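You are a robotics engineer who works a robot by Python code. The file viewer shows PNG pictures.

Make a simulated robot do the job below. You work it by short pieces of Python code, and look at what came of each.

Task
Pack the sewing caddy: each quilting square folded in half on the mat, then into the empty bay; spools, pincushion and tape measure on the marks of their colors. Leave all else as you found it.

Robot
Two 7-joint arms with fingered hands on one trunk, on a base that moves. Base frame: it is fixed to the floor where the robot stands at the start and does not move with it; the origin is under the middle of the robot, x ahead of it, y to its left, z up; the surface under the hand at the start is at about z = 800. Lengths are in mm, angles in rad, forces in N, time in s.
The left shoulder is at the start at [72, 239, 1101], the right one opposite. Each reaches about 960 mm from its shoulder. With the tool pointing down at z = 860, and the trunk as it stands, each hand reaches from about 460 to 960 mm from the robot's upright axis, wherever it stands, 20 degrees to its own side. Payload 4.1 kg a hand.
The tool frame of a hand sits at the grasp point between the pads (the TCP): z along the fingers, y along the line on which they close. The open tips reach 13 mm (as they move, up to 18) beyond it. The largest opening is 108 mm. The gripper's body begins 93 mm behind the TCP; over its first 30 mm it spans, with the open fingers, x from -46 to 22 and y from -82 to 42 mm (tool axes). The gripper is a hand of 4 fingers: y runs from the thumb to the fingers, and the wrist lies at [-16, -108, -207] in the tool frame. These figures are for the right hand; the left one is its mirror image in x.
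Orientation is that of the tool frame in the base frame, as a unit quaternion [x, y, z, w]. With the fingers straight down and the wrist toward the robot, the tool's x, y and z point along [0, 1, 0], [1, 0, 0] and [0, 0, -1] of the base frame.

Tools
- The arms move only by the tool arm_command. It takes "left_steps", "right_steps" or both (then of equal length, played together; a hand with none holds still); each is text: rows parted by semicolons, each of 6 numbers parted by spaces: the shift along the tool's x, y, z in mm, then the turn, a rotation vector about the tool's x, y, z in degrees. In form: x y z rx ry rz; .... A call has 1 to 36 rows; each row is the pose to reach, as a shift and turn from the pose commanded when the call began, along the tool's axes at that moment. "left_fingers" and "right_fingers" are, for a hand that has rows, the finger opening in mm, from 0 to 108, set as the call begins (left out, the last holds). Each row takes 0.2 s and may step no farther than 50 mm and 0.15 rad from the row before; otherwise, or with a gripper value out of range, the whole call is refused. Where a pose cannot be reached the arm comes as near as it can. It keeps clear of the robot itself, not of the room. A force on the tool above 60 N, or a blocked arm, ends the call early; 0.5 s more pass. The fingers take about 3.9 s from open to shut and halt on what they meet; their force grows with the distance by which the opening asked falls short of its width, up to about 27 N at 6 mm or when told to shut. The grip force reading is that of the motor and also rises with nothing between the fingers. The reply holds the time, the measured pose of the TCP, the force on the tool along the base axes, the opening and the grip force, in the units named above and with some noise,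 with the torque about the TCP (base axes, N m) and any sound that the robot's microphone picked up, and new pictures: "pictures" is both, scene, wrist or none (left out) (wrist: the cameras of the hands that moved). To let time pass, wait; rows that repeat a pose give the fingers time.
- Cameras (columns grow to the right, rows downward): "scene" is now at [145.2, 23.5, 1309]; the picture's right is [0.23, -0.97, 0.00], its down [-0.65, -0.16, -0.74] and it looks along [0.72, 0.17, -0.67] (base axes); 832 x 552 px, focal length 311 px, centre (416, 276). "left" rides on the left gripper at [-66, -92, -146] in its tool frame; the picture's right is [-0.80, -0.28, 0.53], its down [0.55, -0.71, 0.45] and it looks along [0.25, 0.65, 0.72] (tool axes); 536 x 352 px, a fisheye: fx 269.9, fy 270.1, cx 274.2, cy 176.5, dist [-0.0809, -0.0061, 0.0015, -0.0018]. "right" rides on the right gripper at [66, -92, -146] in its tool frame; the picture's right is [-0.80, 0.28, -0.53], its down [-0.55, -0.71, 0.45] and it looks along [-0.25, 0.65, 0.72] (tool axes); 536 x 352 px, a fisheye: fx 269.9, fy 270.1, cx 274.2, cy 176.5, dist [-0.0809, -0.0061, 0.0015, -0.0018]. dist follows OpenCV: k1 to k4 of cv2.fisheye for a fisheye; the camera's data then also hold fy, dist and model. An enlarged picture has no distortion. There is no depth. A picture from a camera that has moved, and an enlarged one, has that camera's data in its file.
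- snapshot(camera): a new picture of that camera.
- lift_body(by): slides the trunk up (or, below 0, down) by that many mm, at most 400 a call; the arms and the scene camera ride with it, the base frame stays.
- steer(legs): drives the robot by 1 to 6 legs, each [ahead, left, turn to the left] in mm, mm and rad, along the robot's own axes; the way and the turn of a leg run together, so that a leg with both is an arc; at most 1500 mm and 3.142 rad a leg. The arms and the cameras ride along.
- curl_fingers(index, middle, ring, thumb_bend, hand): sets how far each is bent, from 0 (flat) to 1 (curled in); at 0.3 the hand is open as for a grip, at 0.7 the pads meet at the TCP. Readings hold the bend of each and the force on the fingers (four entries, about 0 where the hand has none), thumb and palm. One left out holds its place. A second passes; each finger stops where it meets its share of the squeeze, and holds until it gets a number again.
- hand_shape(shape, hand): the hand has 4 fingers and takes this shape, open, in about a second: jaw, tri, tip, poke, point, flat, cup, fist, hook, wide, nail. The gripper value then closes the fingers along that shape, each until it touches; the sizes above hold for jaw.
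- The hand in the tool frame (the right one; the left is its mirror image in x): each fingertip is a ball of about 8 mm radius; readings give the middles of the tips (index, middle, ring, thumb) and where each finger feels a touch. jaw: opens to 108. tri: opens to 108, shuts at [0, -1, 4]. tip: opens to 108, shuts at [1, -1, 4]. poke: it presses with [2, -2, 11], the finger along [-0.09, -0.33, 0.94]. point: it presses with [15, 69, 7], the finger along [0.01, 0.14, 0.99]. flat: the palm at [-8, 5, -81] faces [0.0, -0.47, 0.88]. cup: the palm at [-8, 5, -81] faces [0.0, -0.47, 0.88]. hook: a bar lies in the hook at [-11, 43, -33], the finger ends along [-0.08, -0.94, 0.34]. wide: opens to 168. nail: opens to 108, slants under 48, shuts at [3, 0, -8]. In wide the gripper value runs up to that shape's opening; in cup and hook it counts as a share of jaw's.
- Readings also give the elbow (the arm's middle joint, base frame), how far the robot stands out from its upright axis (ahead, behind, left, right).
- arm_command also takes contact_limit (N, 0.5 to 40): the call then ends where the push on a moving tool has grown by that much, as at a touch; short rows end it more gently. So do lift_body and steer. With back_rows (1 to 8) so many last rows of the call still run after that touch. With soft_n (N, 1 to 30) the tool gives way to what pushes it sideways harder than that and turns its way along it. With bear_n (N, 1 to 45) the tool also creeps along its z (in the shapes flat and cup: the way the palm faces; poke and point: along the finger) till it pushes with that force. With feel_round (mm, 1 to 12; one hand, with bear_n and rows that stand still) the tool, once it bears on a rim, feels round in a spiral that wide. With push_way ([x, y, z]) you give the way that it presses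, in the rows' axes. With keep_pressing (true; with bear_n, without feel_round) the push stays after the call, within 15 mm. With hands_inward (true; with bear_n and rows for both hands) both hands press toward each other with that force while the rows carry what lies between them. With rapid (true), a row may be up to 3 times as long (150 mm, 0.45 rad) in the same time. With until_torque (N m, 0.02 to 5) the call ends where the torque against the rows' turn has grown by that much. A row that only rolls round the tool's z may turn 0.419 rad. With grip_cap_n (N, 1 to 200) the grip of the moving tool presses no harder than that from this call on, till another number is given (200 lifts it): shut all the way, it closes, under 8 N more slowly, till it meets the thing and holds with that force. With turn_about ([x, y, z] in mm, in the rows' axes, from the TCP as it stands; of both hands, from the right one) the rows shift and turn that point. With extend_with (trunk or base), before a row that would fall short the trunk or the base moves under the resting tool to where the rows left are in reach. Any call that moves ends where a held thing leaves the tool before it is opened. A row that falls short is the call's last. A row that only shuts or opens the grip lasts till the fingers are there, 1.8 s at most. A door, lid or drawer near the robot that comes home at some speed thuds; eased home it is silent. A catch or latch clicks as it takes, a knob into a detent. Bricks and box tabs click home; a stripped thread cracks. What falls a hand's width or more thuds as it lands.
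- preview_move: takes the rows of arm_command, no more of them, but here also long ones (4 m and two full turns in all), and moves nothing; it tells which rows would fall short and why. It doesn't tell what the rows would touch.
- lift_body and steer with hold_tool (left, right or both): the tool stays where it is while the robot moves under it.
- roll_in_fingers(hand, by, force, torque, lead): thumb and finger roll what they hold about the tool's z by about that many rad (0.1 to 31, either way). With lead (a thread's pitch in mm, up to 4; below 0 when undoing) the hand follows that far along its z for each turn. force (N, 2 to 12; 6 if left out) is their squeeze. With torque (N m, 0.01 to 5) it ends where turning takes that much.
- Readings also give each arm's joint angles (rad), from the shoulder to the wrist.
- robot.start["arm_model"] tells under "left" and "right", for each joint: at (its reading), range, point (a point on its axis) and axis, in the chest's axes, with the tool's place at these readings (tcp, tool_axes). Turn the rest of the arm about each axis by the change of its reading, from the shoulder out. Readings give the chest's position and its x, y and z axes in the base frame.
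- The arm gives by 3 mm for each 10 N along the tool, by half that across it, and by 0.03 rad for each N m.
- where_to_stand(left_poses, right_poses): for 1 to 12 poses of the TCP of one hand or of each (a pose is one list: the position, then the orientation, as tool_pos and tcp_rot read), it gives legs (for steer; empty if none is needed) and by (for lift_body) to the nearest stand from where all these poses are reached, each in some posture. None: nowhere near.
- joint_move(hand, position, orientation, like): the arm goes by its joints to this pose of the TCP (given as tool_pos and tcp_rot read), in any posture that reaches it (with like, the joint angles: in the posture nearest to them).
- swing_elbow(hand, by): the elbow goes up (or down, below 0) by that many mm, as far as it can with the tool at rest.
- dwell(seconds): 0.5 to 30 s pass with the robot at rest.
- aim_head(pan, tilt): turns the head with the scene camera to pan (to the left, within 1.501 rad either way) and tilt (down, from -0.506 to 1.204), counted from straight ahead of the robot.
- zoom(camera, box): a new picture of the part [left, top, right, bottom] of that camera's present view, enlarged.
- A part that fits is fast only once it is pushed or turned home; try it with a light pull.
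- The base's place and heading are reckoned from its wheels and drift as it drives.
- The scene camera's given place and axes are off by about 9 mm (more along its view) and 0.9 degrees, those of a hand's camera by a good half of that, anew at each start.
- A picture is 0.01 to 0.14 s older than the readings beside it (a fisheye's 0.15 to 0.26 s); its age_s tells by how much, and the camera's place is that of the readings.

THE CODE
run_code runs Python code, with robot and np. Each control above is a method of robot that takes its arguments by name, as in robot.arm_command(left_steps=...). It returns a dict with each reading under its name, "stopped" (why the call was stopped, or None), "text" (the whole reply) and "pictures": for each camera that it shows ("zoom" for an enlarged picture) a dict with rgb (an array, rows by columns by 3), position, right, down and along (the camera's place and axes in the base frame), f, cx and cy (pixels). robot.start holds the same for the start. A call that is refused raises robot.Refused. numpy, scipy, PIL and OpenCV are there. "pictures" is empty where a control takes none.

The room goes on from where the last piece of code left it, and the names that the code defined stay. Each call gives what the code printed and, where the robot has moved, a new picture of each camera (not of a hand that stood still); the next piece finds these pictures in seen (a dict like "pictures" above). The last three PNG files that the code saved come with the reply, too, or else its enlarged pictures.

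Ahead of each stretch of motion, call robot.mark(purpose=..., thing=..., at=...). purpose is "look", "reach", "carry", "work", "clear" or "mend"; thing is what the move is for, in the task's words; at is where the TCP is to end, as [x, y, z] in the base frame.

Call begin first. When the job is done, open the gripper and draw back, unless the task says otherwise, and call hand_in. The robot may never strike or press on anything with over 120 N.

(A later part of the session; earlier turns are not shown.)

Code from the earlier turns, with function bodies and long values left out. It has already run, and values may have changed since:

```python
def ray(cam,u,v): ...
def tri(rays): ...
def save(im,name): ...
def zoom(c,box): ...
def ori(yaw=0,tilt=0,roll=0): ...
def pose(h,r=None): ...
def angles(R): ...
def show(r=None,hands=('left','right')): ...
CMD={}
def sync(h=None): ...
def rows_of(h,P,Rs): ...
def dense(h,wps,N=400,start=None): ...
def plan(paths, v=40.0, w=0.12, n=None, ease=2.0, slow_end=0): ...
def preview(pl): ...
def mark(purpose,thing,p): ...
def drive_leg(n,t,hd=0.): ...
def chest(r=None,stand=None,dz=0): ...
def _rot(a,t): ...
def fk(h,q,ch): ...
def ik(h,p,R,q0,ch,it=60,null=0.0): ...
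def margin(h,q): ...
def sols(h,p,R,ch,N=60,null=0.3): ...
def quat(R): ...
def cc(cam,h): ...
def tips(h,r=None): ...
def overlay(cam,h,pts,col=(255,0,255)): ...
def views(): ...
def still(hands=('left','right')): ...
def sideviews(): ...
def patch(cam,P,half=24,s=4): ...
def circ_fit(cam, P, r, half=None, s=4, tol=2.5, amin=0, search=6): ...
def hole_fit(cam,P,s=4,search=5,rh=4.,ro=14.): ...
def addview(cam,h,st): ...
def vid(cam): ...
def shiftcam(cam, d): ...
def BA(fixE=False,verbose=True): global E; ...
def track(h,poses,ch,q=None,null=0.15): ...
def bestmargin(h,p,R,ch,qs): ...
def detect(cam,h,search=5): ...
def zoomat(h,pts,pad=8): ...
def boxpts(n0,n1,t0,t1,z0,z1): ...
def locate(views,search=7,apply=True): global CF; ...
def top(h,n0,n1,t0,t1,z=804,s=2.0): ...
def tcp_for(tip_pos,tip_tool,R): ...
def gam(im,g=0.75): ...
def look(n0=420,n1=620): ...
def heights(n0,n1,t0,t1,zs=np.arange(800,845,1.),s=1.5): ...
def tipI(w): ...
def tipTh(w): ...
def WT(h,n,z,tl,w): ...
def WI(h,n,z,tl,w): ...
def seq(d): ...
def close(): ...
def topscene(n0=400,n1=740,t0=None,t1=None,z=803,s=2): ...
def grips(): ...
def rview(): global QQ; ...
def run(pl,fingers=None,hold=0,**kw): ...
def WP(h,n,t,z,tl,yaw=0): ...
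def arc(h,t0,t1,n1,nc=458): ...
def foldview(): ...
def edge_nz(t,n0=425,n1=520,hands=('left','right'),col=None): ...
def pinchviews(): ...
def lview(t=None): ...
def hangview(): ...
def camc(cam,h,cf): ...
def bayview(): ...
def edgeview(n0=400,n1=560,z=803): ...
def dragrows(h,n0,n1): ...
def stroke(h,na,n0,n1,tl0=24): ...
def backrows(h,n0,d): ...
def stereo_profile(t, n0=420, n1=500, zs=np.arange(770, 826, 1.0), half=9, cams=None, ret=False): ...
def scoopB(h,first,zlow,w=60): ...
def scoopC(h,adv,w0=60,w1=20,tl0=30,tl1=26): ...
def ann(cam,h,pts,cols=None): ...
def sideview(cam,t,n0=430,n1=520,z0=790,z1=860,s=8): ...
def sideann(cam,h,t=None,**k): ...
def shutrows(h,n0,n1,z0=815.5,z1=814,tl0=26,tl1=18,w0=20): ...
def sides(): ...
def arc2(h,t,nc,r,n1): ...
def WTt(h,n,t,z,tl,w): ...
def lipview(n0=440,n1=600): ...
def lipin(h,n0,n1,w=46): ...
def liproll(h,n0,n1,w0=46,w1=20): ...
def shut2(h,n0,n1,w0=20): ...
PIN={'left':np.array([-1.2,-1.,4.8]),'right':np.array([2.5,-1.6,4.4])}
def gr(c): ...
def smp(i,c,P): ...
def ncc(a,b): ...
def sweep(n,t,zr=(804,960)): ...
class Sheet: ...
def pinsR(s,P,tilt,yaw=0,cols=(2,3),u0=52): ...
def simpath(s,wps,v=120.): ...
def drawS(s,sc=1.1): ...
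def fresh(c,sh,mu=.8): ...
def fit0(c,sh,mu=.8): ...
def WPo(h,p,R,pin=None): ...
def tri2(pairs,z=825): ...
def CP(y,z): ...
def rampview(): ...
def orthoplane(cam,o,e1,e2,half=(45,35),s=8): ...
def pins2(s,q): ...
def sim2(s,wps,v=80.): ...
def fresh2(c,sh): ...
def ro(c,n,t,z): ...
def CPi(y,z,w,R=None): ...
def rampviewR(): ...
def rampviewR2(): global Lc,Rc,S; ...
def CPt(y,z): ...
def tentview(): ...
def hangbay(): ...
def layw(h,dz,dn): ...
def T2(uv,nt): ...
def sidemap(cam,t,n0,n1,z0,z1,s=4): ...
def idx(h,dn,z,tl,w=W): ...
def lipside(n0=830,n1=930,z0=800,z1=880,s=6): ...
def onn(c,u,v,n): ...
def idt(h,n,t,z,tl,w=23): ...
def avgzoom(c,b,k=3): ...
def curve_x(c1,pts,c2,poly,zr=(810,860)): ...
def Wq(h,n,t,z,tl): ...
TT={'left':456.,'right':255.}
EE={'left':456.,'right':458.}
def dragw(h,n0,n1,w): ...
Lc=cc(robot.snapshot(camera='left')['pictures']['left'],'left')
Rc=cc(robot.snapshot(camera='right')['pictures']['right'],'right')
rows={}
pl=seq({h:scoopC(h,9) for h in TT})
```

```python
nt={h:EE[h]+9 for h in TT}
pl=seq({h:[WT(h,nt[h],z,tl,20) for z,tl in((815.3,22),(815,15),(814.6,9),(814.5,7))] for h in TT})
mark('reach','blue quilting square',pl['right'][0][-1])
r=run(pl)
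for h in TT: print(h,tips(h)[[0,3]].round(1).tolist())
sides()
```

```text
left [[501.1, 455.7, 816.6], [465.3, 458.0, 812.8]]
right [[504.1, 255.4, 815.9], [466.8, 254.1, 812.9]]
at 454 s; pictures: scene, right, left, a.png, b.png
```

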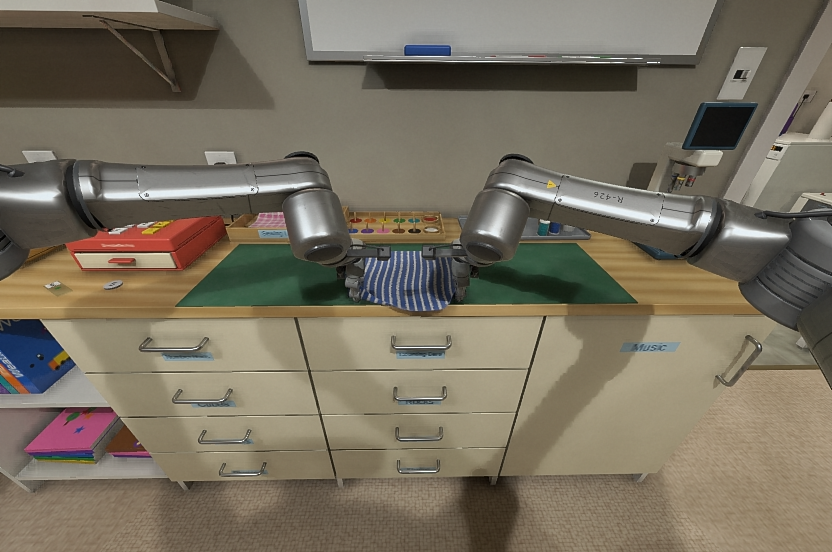

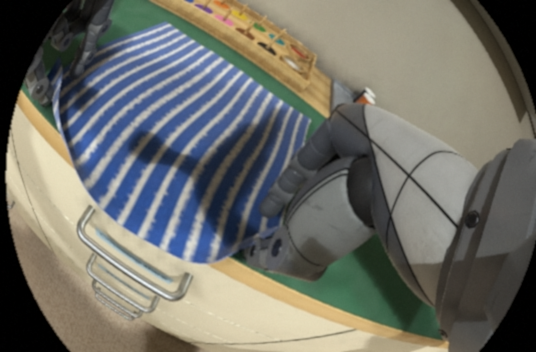

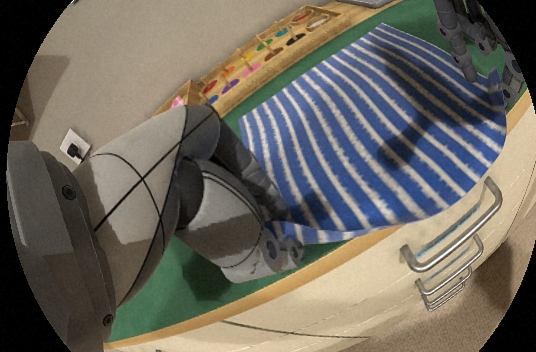

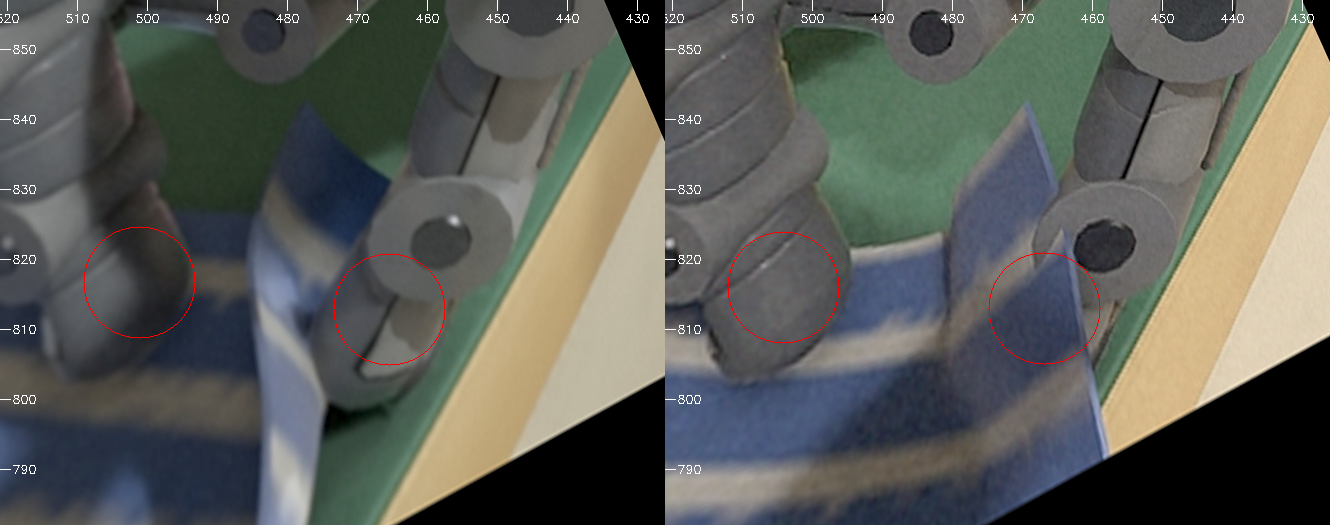

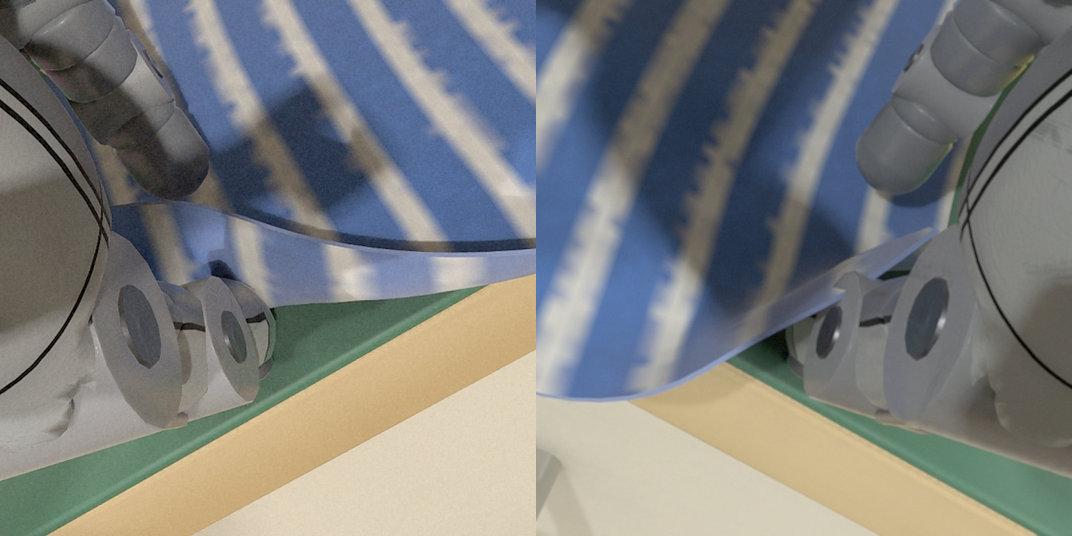

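```python
adv={'left':3.,'right':4.}
pl=seq({h:shutrows(h,nt[h],nt[h]+adv[h],814.5,814.5,7,10) for h in TT})
mark('reach','blue quilting square',pl['right'][0][-1])
r=run(pl,fingers=0,grip_cap_n=10);show()
pinchviews()
```

```text
t 456.3 stopped None base [-205.3  351.9] -0.01 chest z 941.3
left [475.4 456.3 818.5] [ 0.1  9.7 -0.2] F [-0.3  0.4  3.7] w 0.0 g 10.1 ff [0.0, 0.1, 0.0, 0.1, 0.0, 0.0] elbow [ 206.6  774.8 1073. ]
    tips [[-1.8, 5.2, 4.9], [9.2, -4.5, -55.3], [27.0, -8.6, -63.8], [-0.9, -8.4, 4.0]] q [1.705, 0.979, -1.445, 1.782, -2.086, 1.196, -1.806]
right [478.8 254.6 819.1] [-0.  10.1 -0.1] F [-0.4  0.8  2. ] w 0.0 g 10.1 ff [0.1, 0.1, 0.0, 0.0, 3.3, 0.1] elbow [ 215.  -72. 1022.]
    tips [[8.3, 0.2, 4.6], [-8.9, -3.1, -55.2], [-26.7, -6.6, -64.0], [0.4, -9.9, 4.4]] q [1.539, 0.922, -1.199, 1.763, -2.171, 1.332, -1.911]
at 458 s; pictures: scene, right, left, a.png, b.png
```

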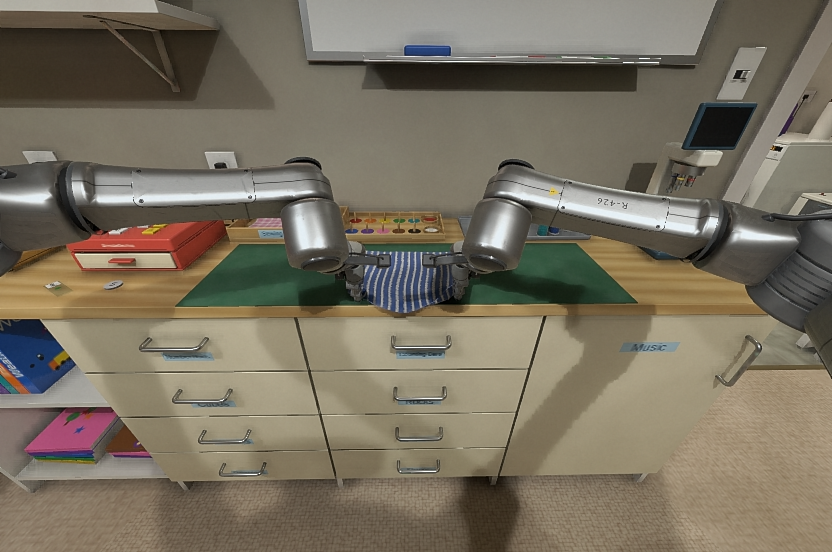

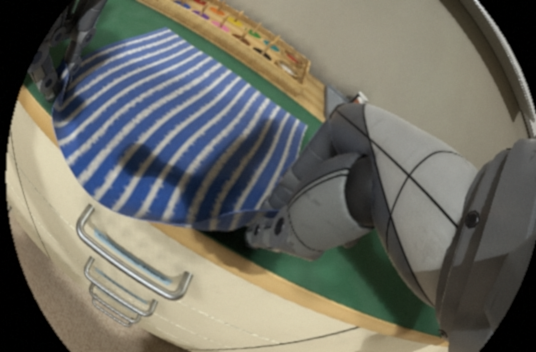

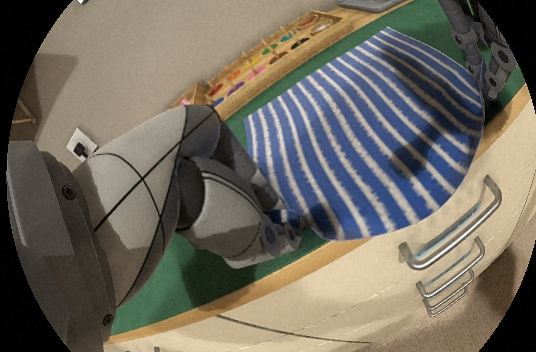

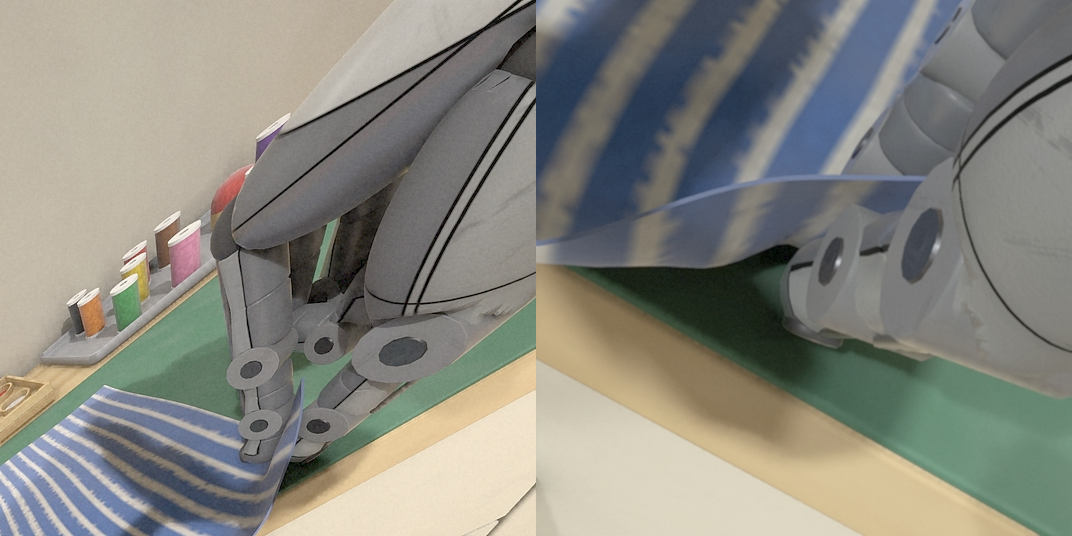

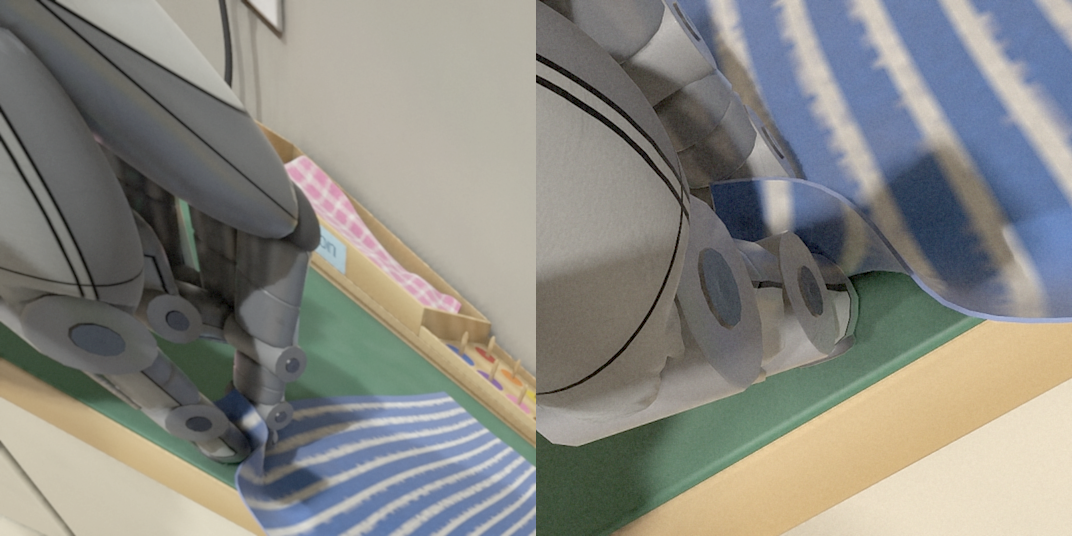

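```python
h='right';n_=nt[h]+adv[h]
pl=seq({h:[WT(h,n_,z,10,w) for z,w in((815,3),(815.6,8.5),(816,12),(816,12))]})
mark('mend','blue quilting square',pl['right'][0][-1])
r=run(pl,fingers=12);show()
a=zoom('right',[200,180,300,280]);b=zoom('left',[462,42,530,110]);save(np.hstack([gam(a['rgb'],.6),gam(b['rgb'],.6)]),'a.png')
```

```text
t 459.9 stopped None base [-205.3  351.9] -0.01 chest z 941.3
left [475.4 456.2 818.2] [ 0.1  9.5 -0.2] F [-1.6  0.2  3.3] w 0.0 g 10.5 ff [0.0, 0.1, 0.0, 0.1, 2.3, 0.0] elbow [ 206.5  774.7 1074. ]
    tips [[-1.8, 5.2, 4.9], [9.2, -3.0, -64.3], [27.7, -5.7, -70.6], [-0.9, -8.4, 4.0]] q [1.705, 0.979, -1.445, 1.782, -2.084, 1.197, -1.806]
right [485.  254.5 820. ] [-0.  10.1 -0.1] F [-1.1  0.9 -1.3] w 12.7 g 0.1 ff [0.1, 0.0, 0.1, 0.0, 0.0, 0.0] elbow [ 216.6  -70.5 1021. ]
    tips [[0.4, 13.9, 3.6], [-8.1, -4.1, -51.1], [-27.0, -8.7, -59.3], [-0.1, -15.1, 3.0]] q [1.541, 0.916, -1.201, 1.742, -2.169, 1.323, -1.925]
at 460 s; pictures: scene, right, a.png
```

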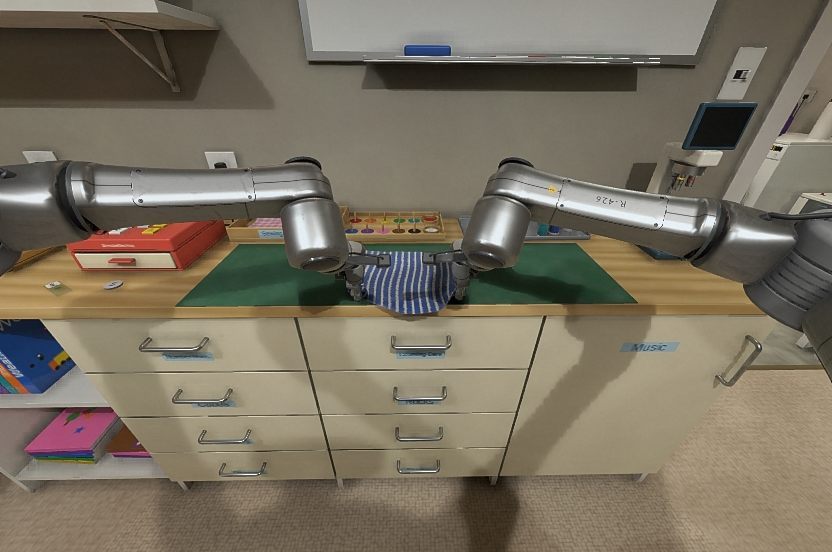

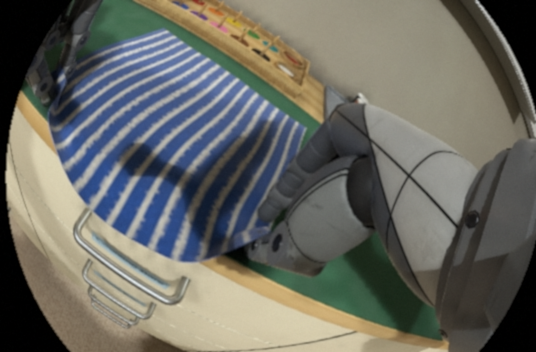

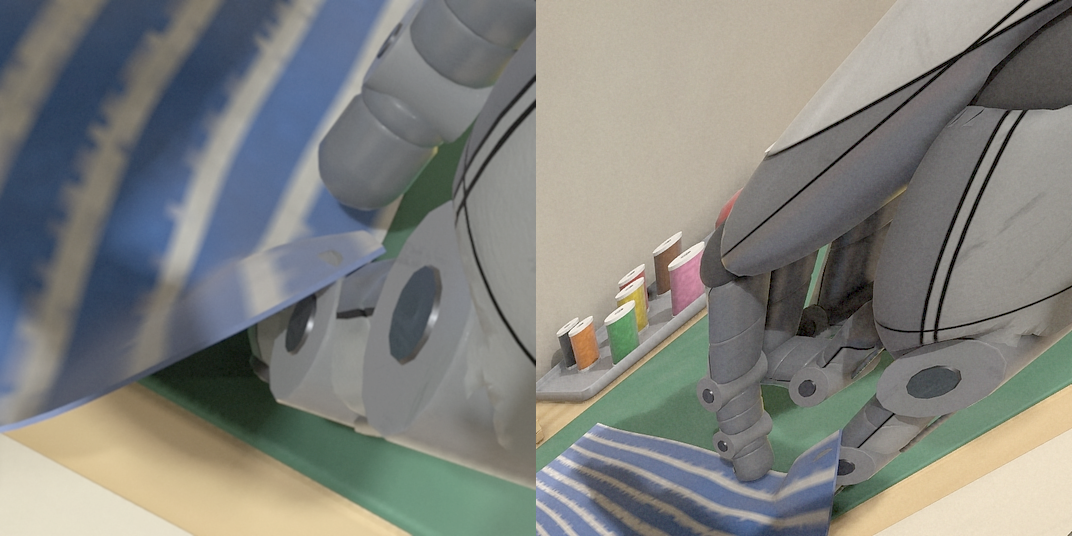

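```python
pl=seq({h:[WT(h,n_+dn,z,10,w) for dn,z,w in((0.5,816,9),(1.5,816,3.5),(2,816,0),(2,816,0),(2,816,0))]})
mark('mend','blue quilting square',pl['right'][0][-1])
r=run(pl,fingers=0,grip_cap_n=10);show()
a=zoom('right',[200,180,300,280]);b=zoom('left',[462,42,530,110]);save(np.hstack([gam(a['rgb'],.6),gam(b['rgb'],.6)]),'a.png')
```

```text
t 462.3 stopped None base [-205.3  351.9] -0.01 chest z 941.3
left [475.4 456.2 818.2] [ 0.1  9.5 -0.2] F [-1.2  0.2  3.4] w 0.0 g 10.2 ff [0.0, 0.0, 0.1, 0.0, 2.2, 0.0] elbow [ 207.5  774.4 1074. ]
    tips [[-1.8, 5.2, 4.9], [9.2, -3.0, -64.3], [27.7, -5.7, -70.6], [-0.9, -8.4, 4.0]] q [1.705, 0.979, -1.445, 1.782, -2.084, 1.196, -1.806]
right [481.  254.8 820. ] [-0.  10.1 -0.1] F [-5.4  5.5 -1.2] w 0.0 g 10.1 ff [0.1, 0.0, 0.0, 0.0, 0.0, 0.1] elbow [ 215.  -72. 1022.]
    tips [[2.2, 4.3, 4.9], [-8.9, -4.4, -53.7], [-26.6, -7.2, -62.8], [1.4, -8.5, 4.4]] q [1.541, 0.92, -1.199, 1.756, -2.171, 1.328, -1.916]
at 463 s; pictures: scene, right, a.png
```

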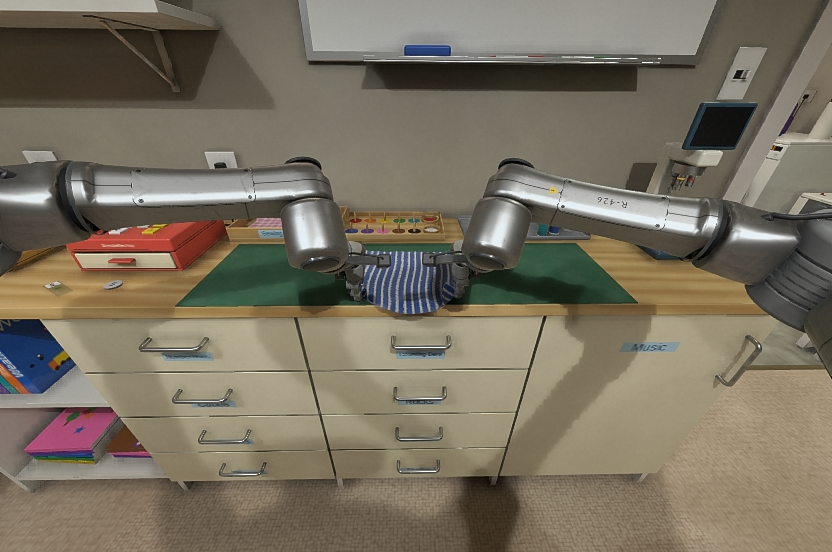

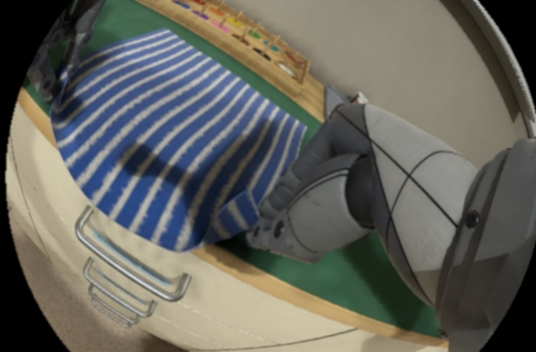

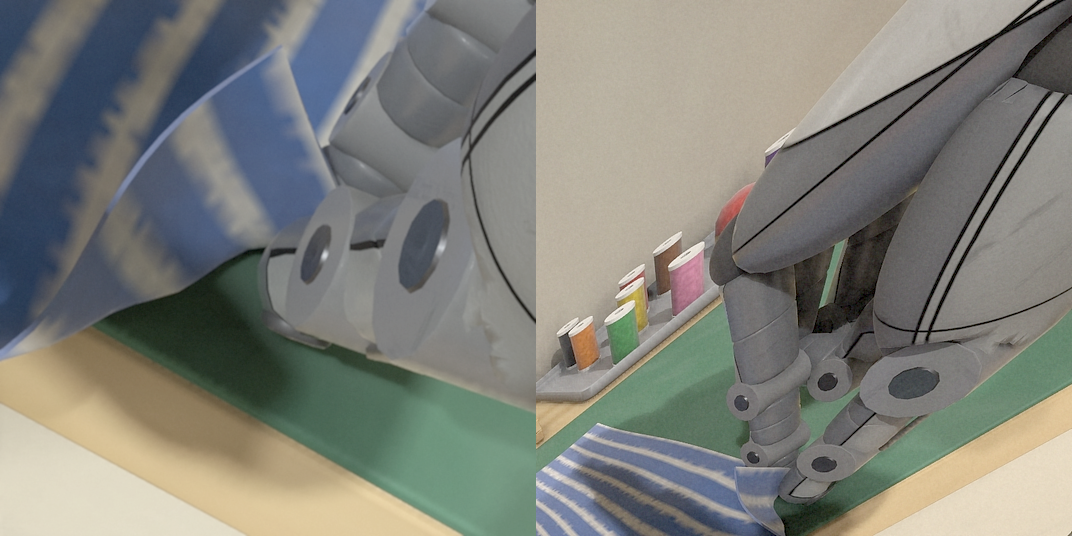

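```python
A2=avgzoom('right',[225,185,285,245],1);A1=avgzoom('left',[470,70,520,120],1)
save(np.hstack([gam(A2['rgb'],.6),gam(A1['rgb'],.6)]),'a.png')
S1=cc(zoomat('scene',boxpts(440,520,220,330,800,840),1),'scene');save(gam(S1['rgb']),'c.png')
print(tips('right').round(1))
```

```text
[[486.1 257.  815.9]
 [467.3 246.  872.1]
 [462.9 228.3 880.6]
 [473.4 256.2 814.2]]
at 468 s; pictures: a.png, c.png
```

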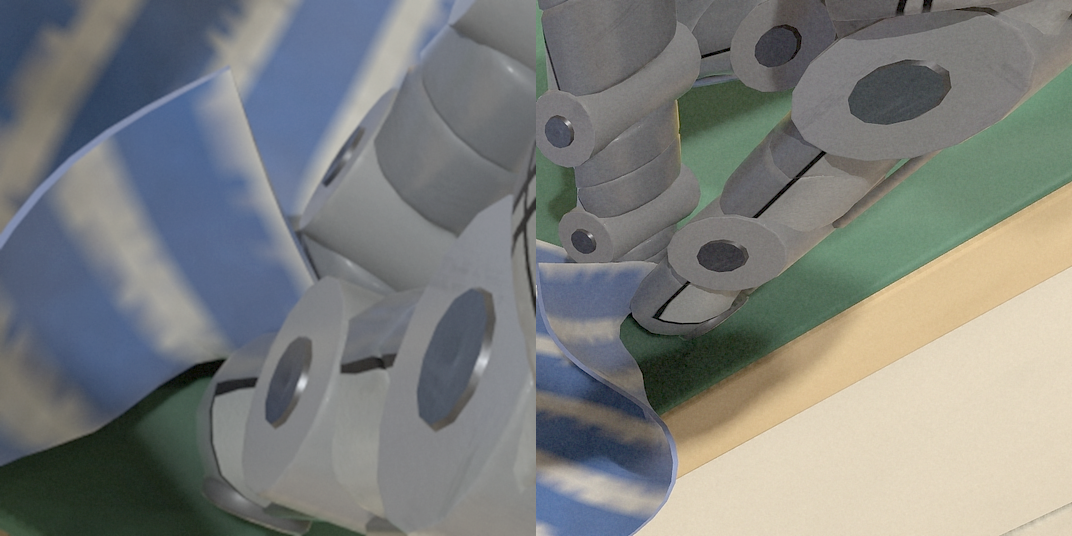

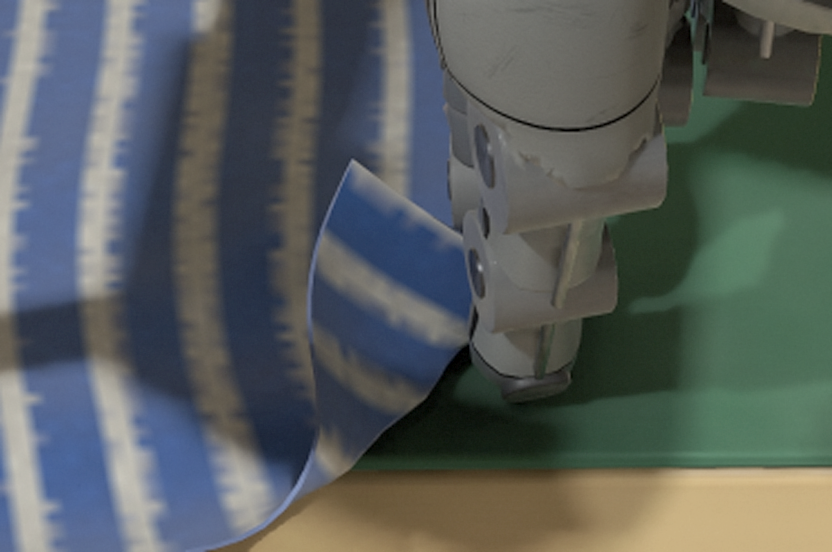

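```python
print(tri([ray(S1,352,160),ray(A2,230,67),ray(A1,539-536,263)]))
print('stripe2',tri([ray(S1,317,245),ray(A2,85,152)]))
for uv in((312,345),(316,440),(290,500)):
    print(curve_x(S1,[uv],cc(robot.snapshot(camera='right')['pictures']['right'],'right'),[(243,189),(228,200),(218,212),(214,228),(203,242),(190,250),(170,250)],zr=(790,840))) if uv==(316,440) else None
```

```text
(array([480.5, 282.1, 840. ]), [np.float64(0.08388502671346408), np.float64(0.06880085013607205), np.float64(0.0778641449364956)])
stripe2 (array([473.7, 287.5, 829.3]), [np.float64(0.17978923857024837), np.float64(0.17978923857023485)])
[([449.4, 288.5, 811.8], 0.0)]
at 472 s; pictures: none, as the robot has not moved
```

```python
def WTq(h,n,t,z,tl,w): R=ori(0,tl);return (np.array([n,t,z])-R@tipTh(w),R)
pl=seq({h:[WTq(h,*a) for a in((471.5,255,816,11,3),(469,256,816,12,8.5),(467,260,816,12,14),(466,265,816,12,20),(466,268.5,816,12,22),(466,269,816,12,22))]})
mark('mend','blue quilting square',pl['right'][0][-1])
r=run(pl,fingers=22);show();TT['right']=269.
A2=avgzoom('right',[200,170,300,270],1);A1=avgzoom('left',[455,50,530,125],1)
save(np.hstack([gam(A2['rgb'],.6),gam(A1['rgb'],.6)]),'a.png')
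S1=cc(zoomat('scene',boxpts(440,520,220,330,800,840),1),'scene');save(gam(S1['rgb']),'c.png')
```

```text
t 474.0 stopped None base [-205.3  351.9] -0.01 chest z 941.3
left [475.4 456.2 818.2] [ 0.1  9.5 -0.2] F [-1.2  0.3  3.7] w 0.0 g 9.8 ff [0.0, 0.0, 0.0, 0.0, 2.6, 0.1] elbow [ 207.5  774.4 1074. ]
    tips [[-1.8, 5.2, 4.9], [9.2, -3.0, -64.3], [27.7, -5.7, -70.6], [-0.9, -8.4, 4.0]] q [1.705, 0.979, -1.445, 1.782, -2.084, 1.197, -1.806]
right [484.7 268.7 821.4] [ 0.  11.9 -0.1] F [-1.  -1.1  0.4] w 23.8 g 0.0 ff [0.1, 0.0, 0.0, 0.0, 0.0, 0.1] elbow [ 221.6  -60.6 1022. ]
    tips [[-0.2, 18.6, 4.0], [-8.8, -3.3, -51.1], [-27.0, -7.8, -60.3], [-0.9, -19.2, 3.7]] q [1.55, 0.888, -1.204, 1.758, -2.213, 1.339, -1.881]
at 475 s; pictures: scene, right, a.png, c.png
```

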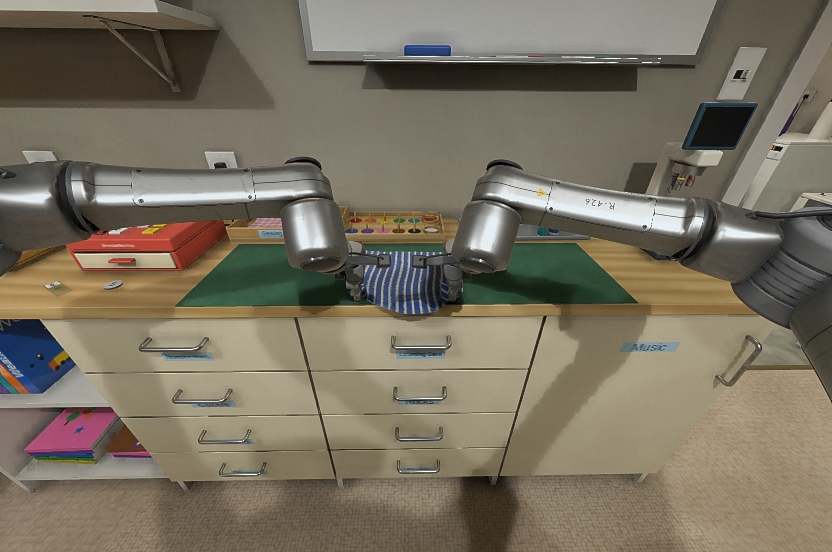

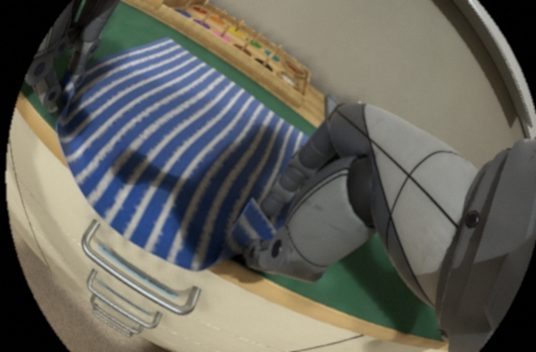

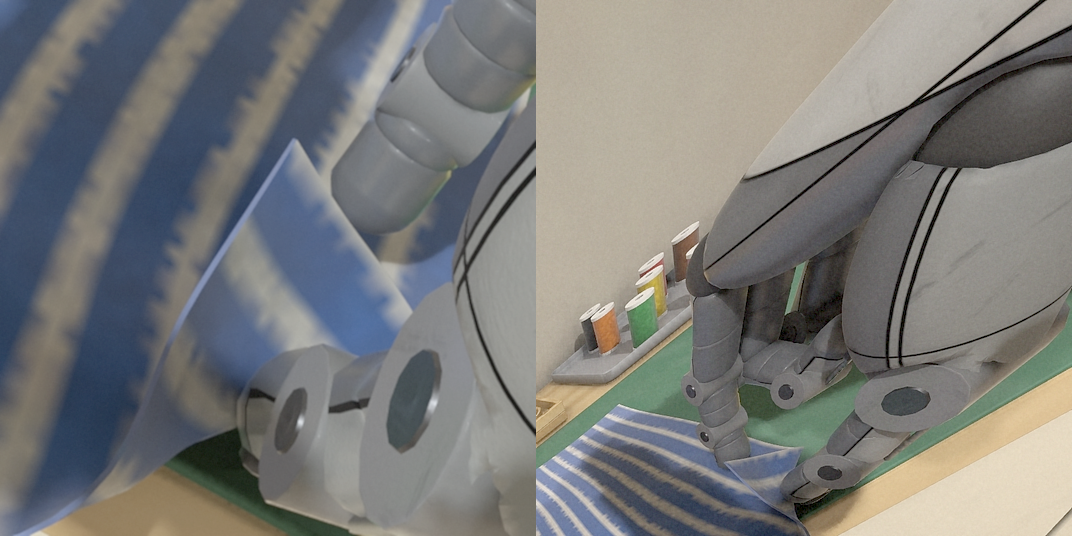

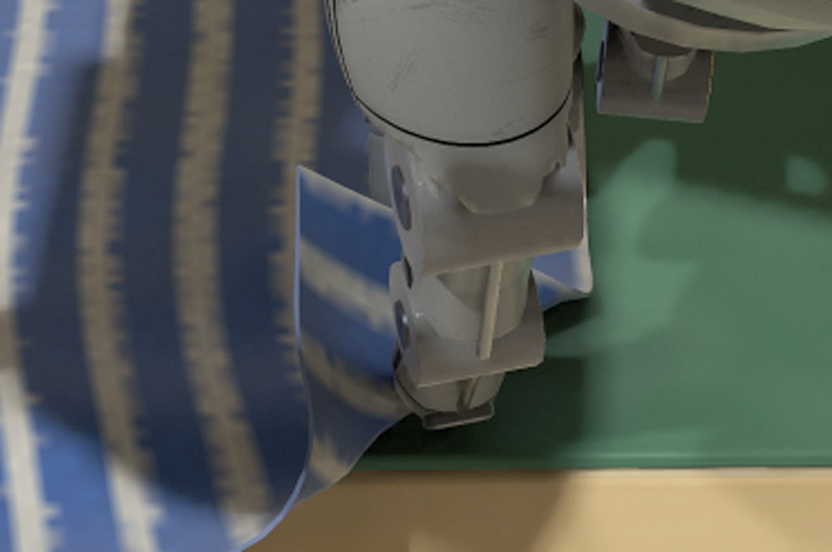

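```python
def WTy(n,t,z,yaw,tl,w): R=ori(yaw,tl);return (np.array([n,t,z])-R@tipTh(w),R)
pl=seq({h:[WTy(465.5,269.5+k*0.9,816,y,tl,22) for k,(y,tl) in enumerate(((4,11),(11,9.5),(17,8.5),(19,8)))]})
print(preview(pl))
mark('mend','blue quilting square',pl['right'][0][-1])
r=run(pl);print(tips('right')[[0,3]].round(1))
A2=avgzoom('right',[200,170,300,270],1);A1=avgzoom('left',[455,50,530,125],1)
save(np.hstack([gam(A2['rgb'],.6),gam(A1['rgb'],.6)]),'a.png')
S1=cc(zoomat('scene',boxpts(440,520,220,330,800,840),1),'scene');save(gam(S1['rgb']),'c.png')
```

```text
every row is in reach
right fingertips at the last pose, as now bent (base frame): [[367.0, 444.0, 820.0], [350.0, 417.0, 871.0], [358.0, 400.0, 879.0], [339.0, 419.0, 815.0]]
[[501.8 283.7 819.4]
 [466.6 270.9 814.3]]
at 482 s; pictures: scene, right, a.png, c.png
```

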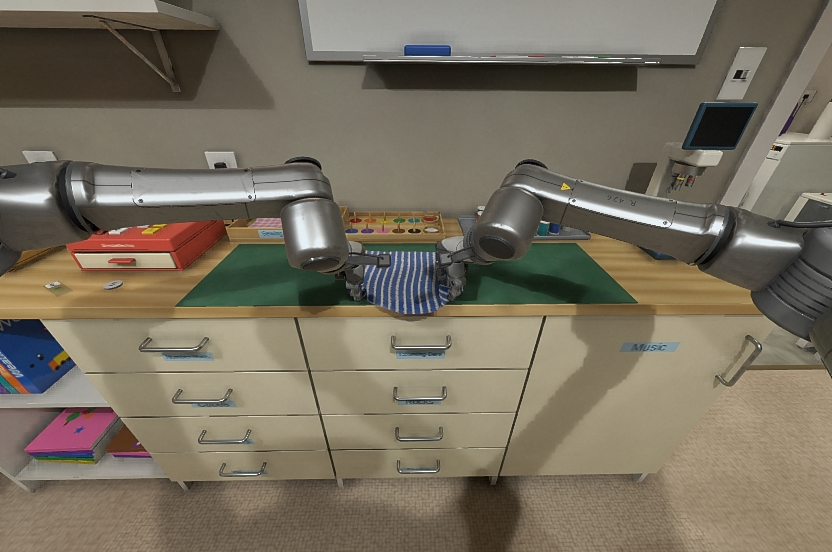

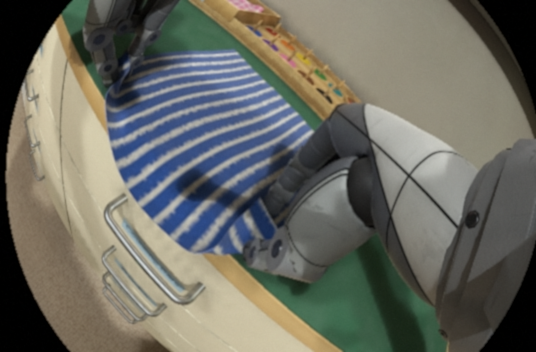

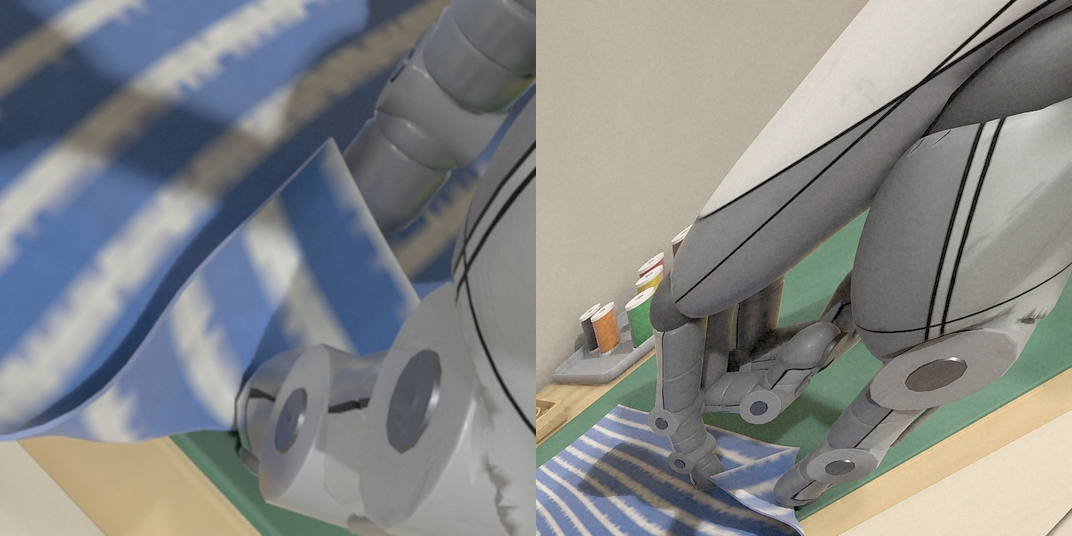

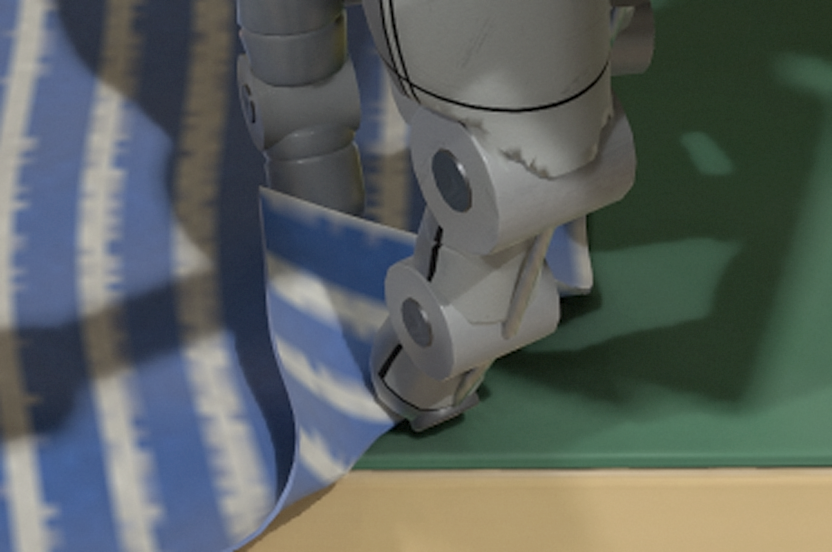

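```python
pl=seq({h:[WTy(465.5,272,815.3,19,3,22),WTy(465.5,272,815,19,-1.5,22)]})
mark('mend','blue quilting square',pl['right'][0][-1])
r=run(pl)
pl=seq({h:[WTy(465.5+dn,272+dn*0.33,z,19,tl,w) for dn,z,tl,w in((-0.5,815,-1.5,19.5),(-1,815,-1,14),(-1,815,1,8.5),(0,815.3,4,3),(0.5,815.6,7,0),(0.5,815.8,8,0),(0.5,815.8,8,0))]})
r=run(pl,fingers=0,grip_cap_n=10);show()
A2=avgzoom('right',[200,170,300,270],1)
S1=cc(zoomat('scene',boxpts(440,520,220,330,800,840),1),'scene');save(np.hstack([gam(A2['rgb'],.6),gam(S1['rgb'])[:536]]),'c.png')
```

```text
t 485.8 stopped None base [-205.3  351.9] -0.01 chest z 941.3
left [475.4 456.3 818.2] [ 0.1  9.5 -0.2] F [-1.1  0.7  3.7] w 0.0 g 10.0 ff [0.0, 0.0, 0.0, 0.0, 2.6, 0.0] elbow [ 206.6  774.8 1073. ]
    tips [[-1.8, 5.2, 4.9], [9.2, -3.0, -64.3], [27.7, -5.7, -70.6], [-0.9, -8.4, 4.0]] q [1.705, 0.979, -1.445, 1.782, -2.084, 1.196, -1.806]
right [473.7 274.1 819.2] [19.2  7.9 -0.1] F [ 1.3 -0.6  0.8] w 0.0 g 10.1 ff [0.0, 0.0, 0.1, 0.0, 0.0, 0.0] elbow [ 207.8  -87.4 1013. ]
    tips [[5.3, 2.5, 4.4], [-9.1, -4.5, -54.3], [-27.3, -6.9, -63.2], [1.0, -9.6, 4.6]] q [1.501, 0.956, -1.182, 1.712, -1.995, 1.093, -2.293]
at 487 s; pictures: scene, right, c.png
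```

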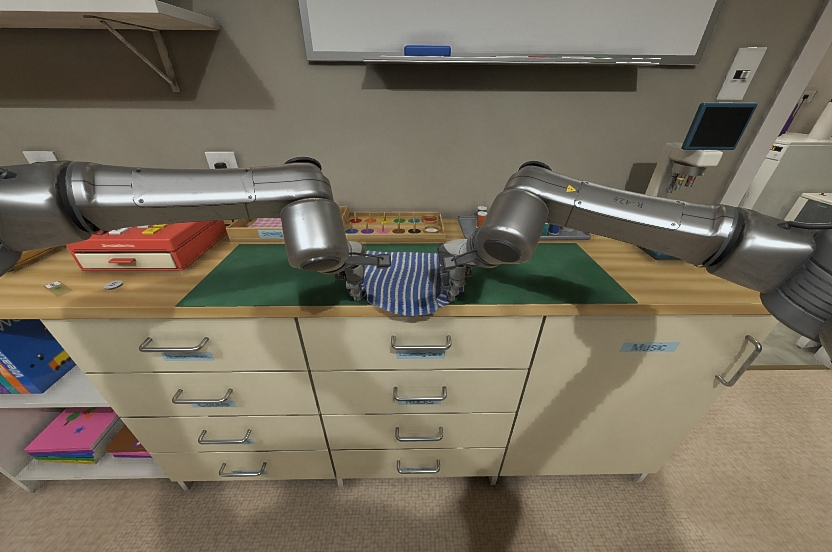

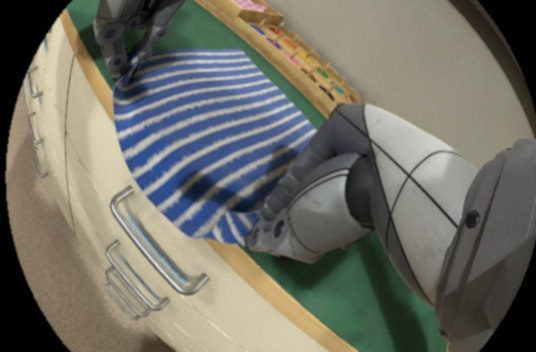

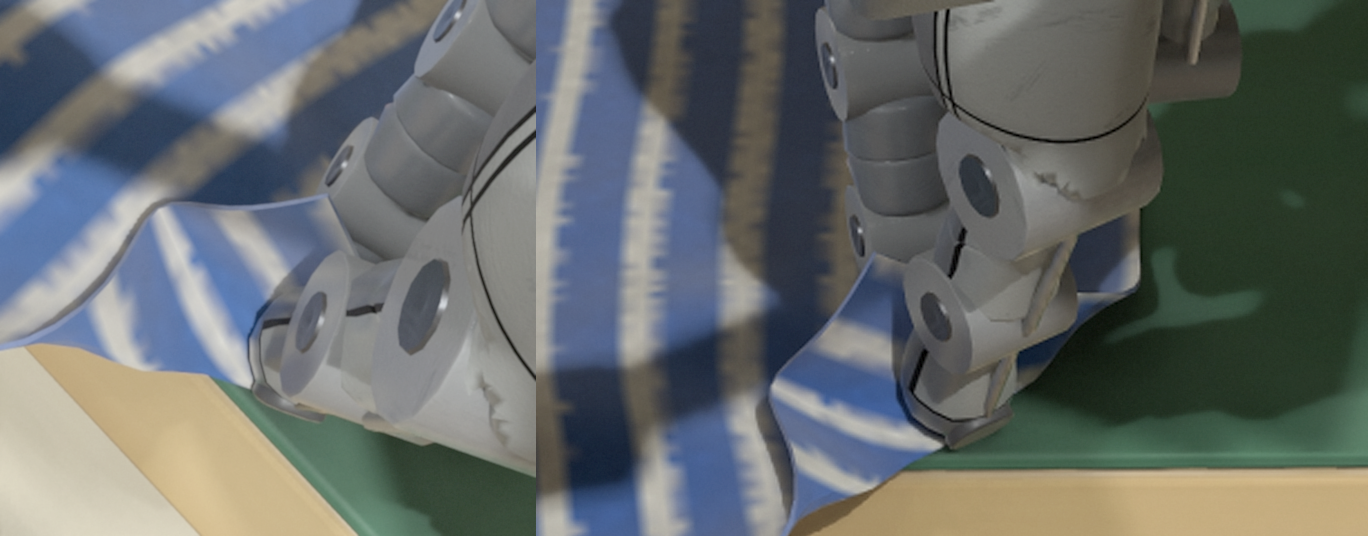

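```python
cur={k:CMD[k][0]+CMD[k][1]@PIN[k] for k in CMD};print(cur)
pl=plan({'left':[WP('left',470,456,822,11),WP('left',455,456,826,14),WP('left',432,456,826,17)],
         'right':[WP('right',467,268,822,10,14),WP('right',455,255,826,14,6),WP('right',432,247,826,17,0)]},v=12,w=0.1)
print(len(pl['left'][0]))
mark('work','blue quilting square',pl['right'][0][-1])
r=run(pl);show();TT={'left':456.,'right':247.}
save(gam(topscene(380,720)),'b.png')
a=zoom('left',[240,170,360,290]);b=zoom('right',[190,170,310,290]);save(np.hstack([gam(a['rgb'],.65),gam(b['rgb'],.65)]),'a.png')
```

```text
{'left': array([474. , 454.1, 813.8]), 'right': array([472.3, 276.1, 814.4])}
7
t 488.9 stopped None base [-205.3  351.9] -0.01 chest z 941.0
left [433.1 458.4 829.7] [ 0.  16.7 -0.1] F [-0.8 -1.3 -1.1] w 0.0 g 10.1 ff [0.0, 0.1, 0.0, 0.0, 0.1, 0.0] elbow [ 193.5  787.5 1088. ]
    tips [[-1.8, 5.2, 4.9], [9.2, -3.0, -64.3], [27.7, -5.7, -70.6], [-0.9, -8.4, 4.0]] q [1.744, 1.031, -1.452, 2.019, -2.229, 1.288, -1.606]
right [433.  245.3 830.2] [ 0.1 16.9 -0.2] F [ 1.6  1.5 -1. ] w 0.0 g 10.0 ff [0.1, 0.0, 0.0, 0.0, 0.0, 0.0] elbow [ 199.1  -95.8 1029. ]
    tips [[2.7, 1.1, 4.1], [-9.1, -2.7, -63.1], [-27.0, -4.3, -71.5], [0.8, -10.0, 4.8]] q [1.538, 0.998, -1.183, 2.019, -2.292, 1.419, -1.744]
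at 489 s; pictures: scene, right, left, b.png, a.png
```

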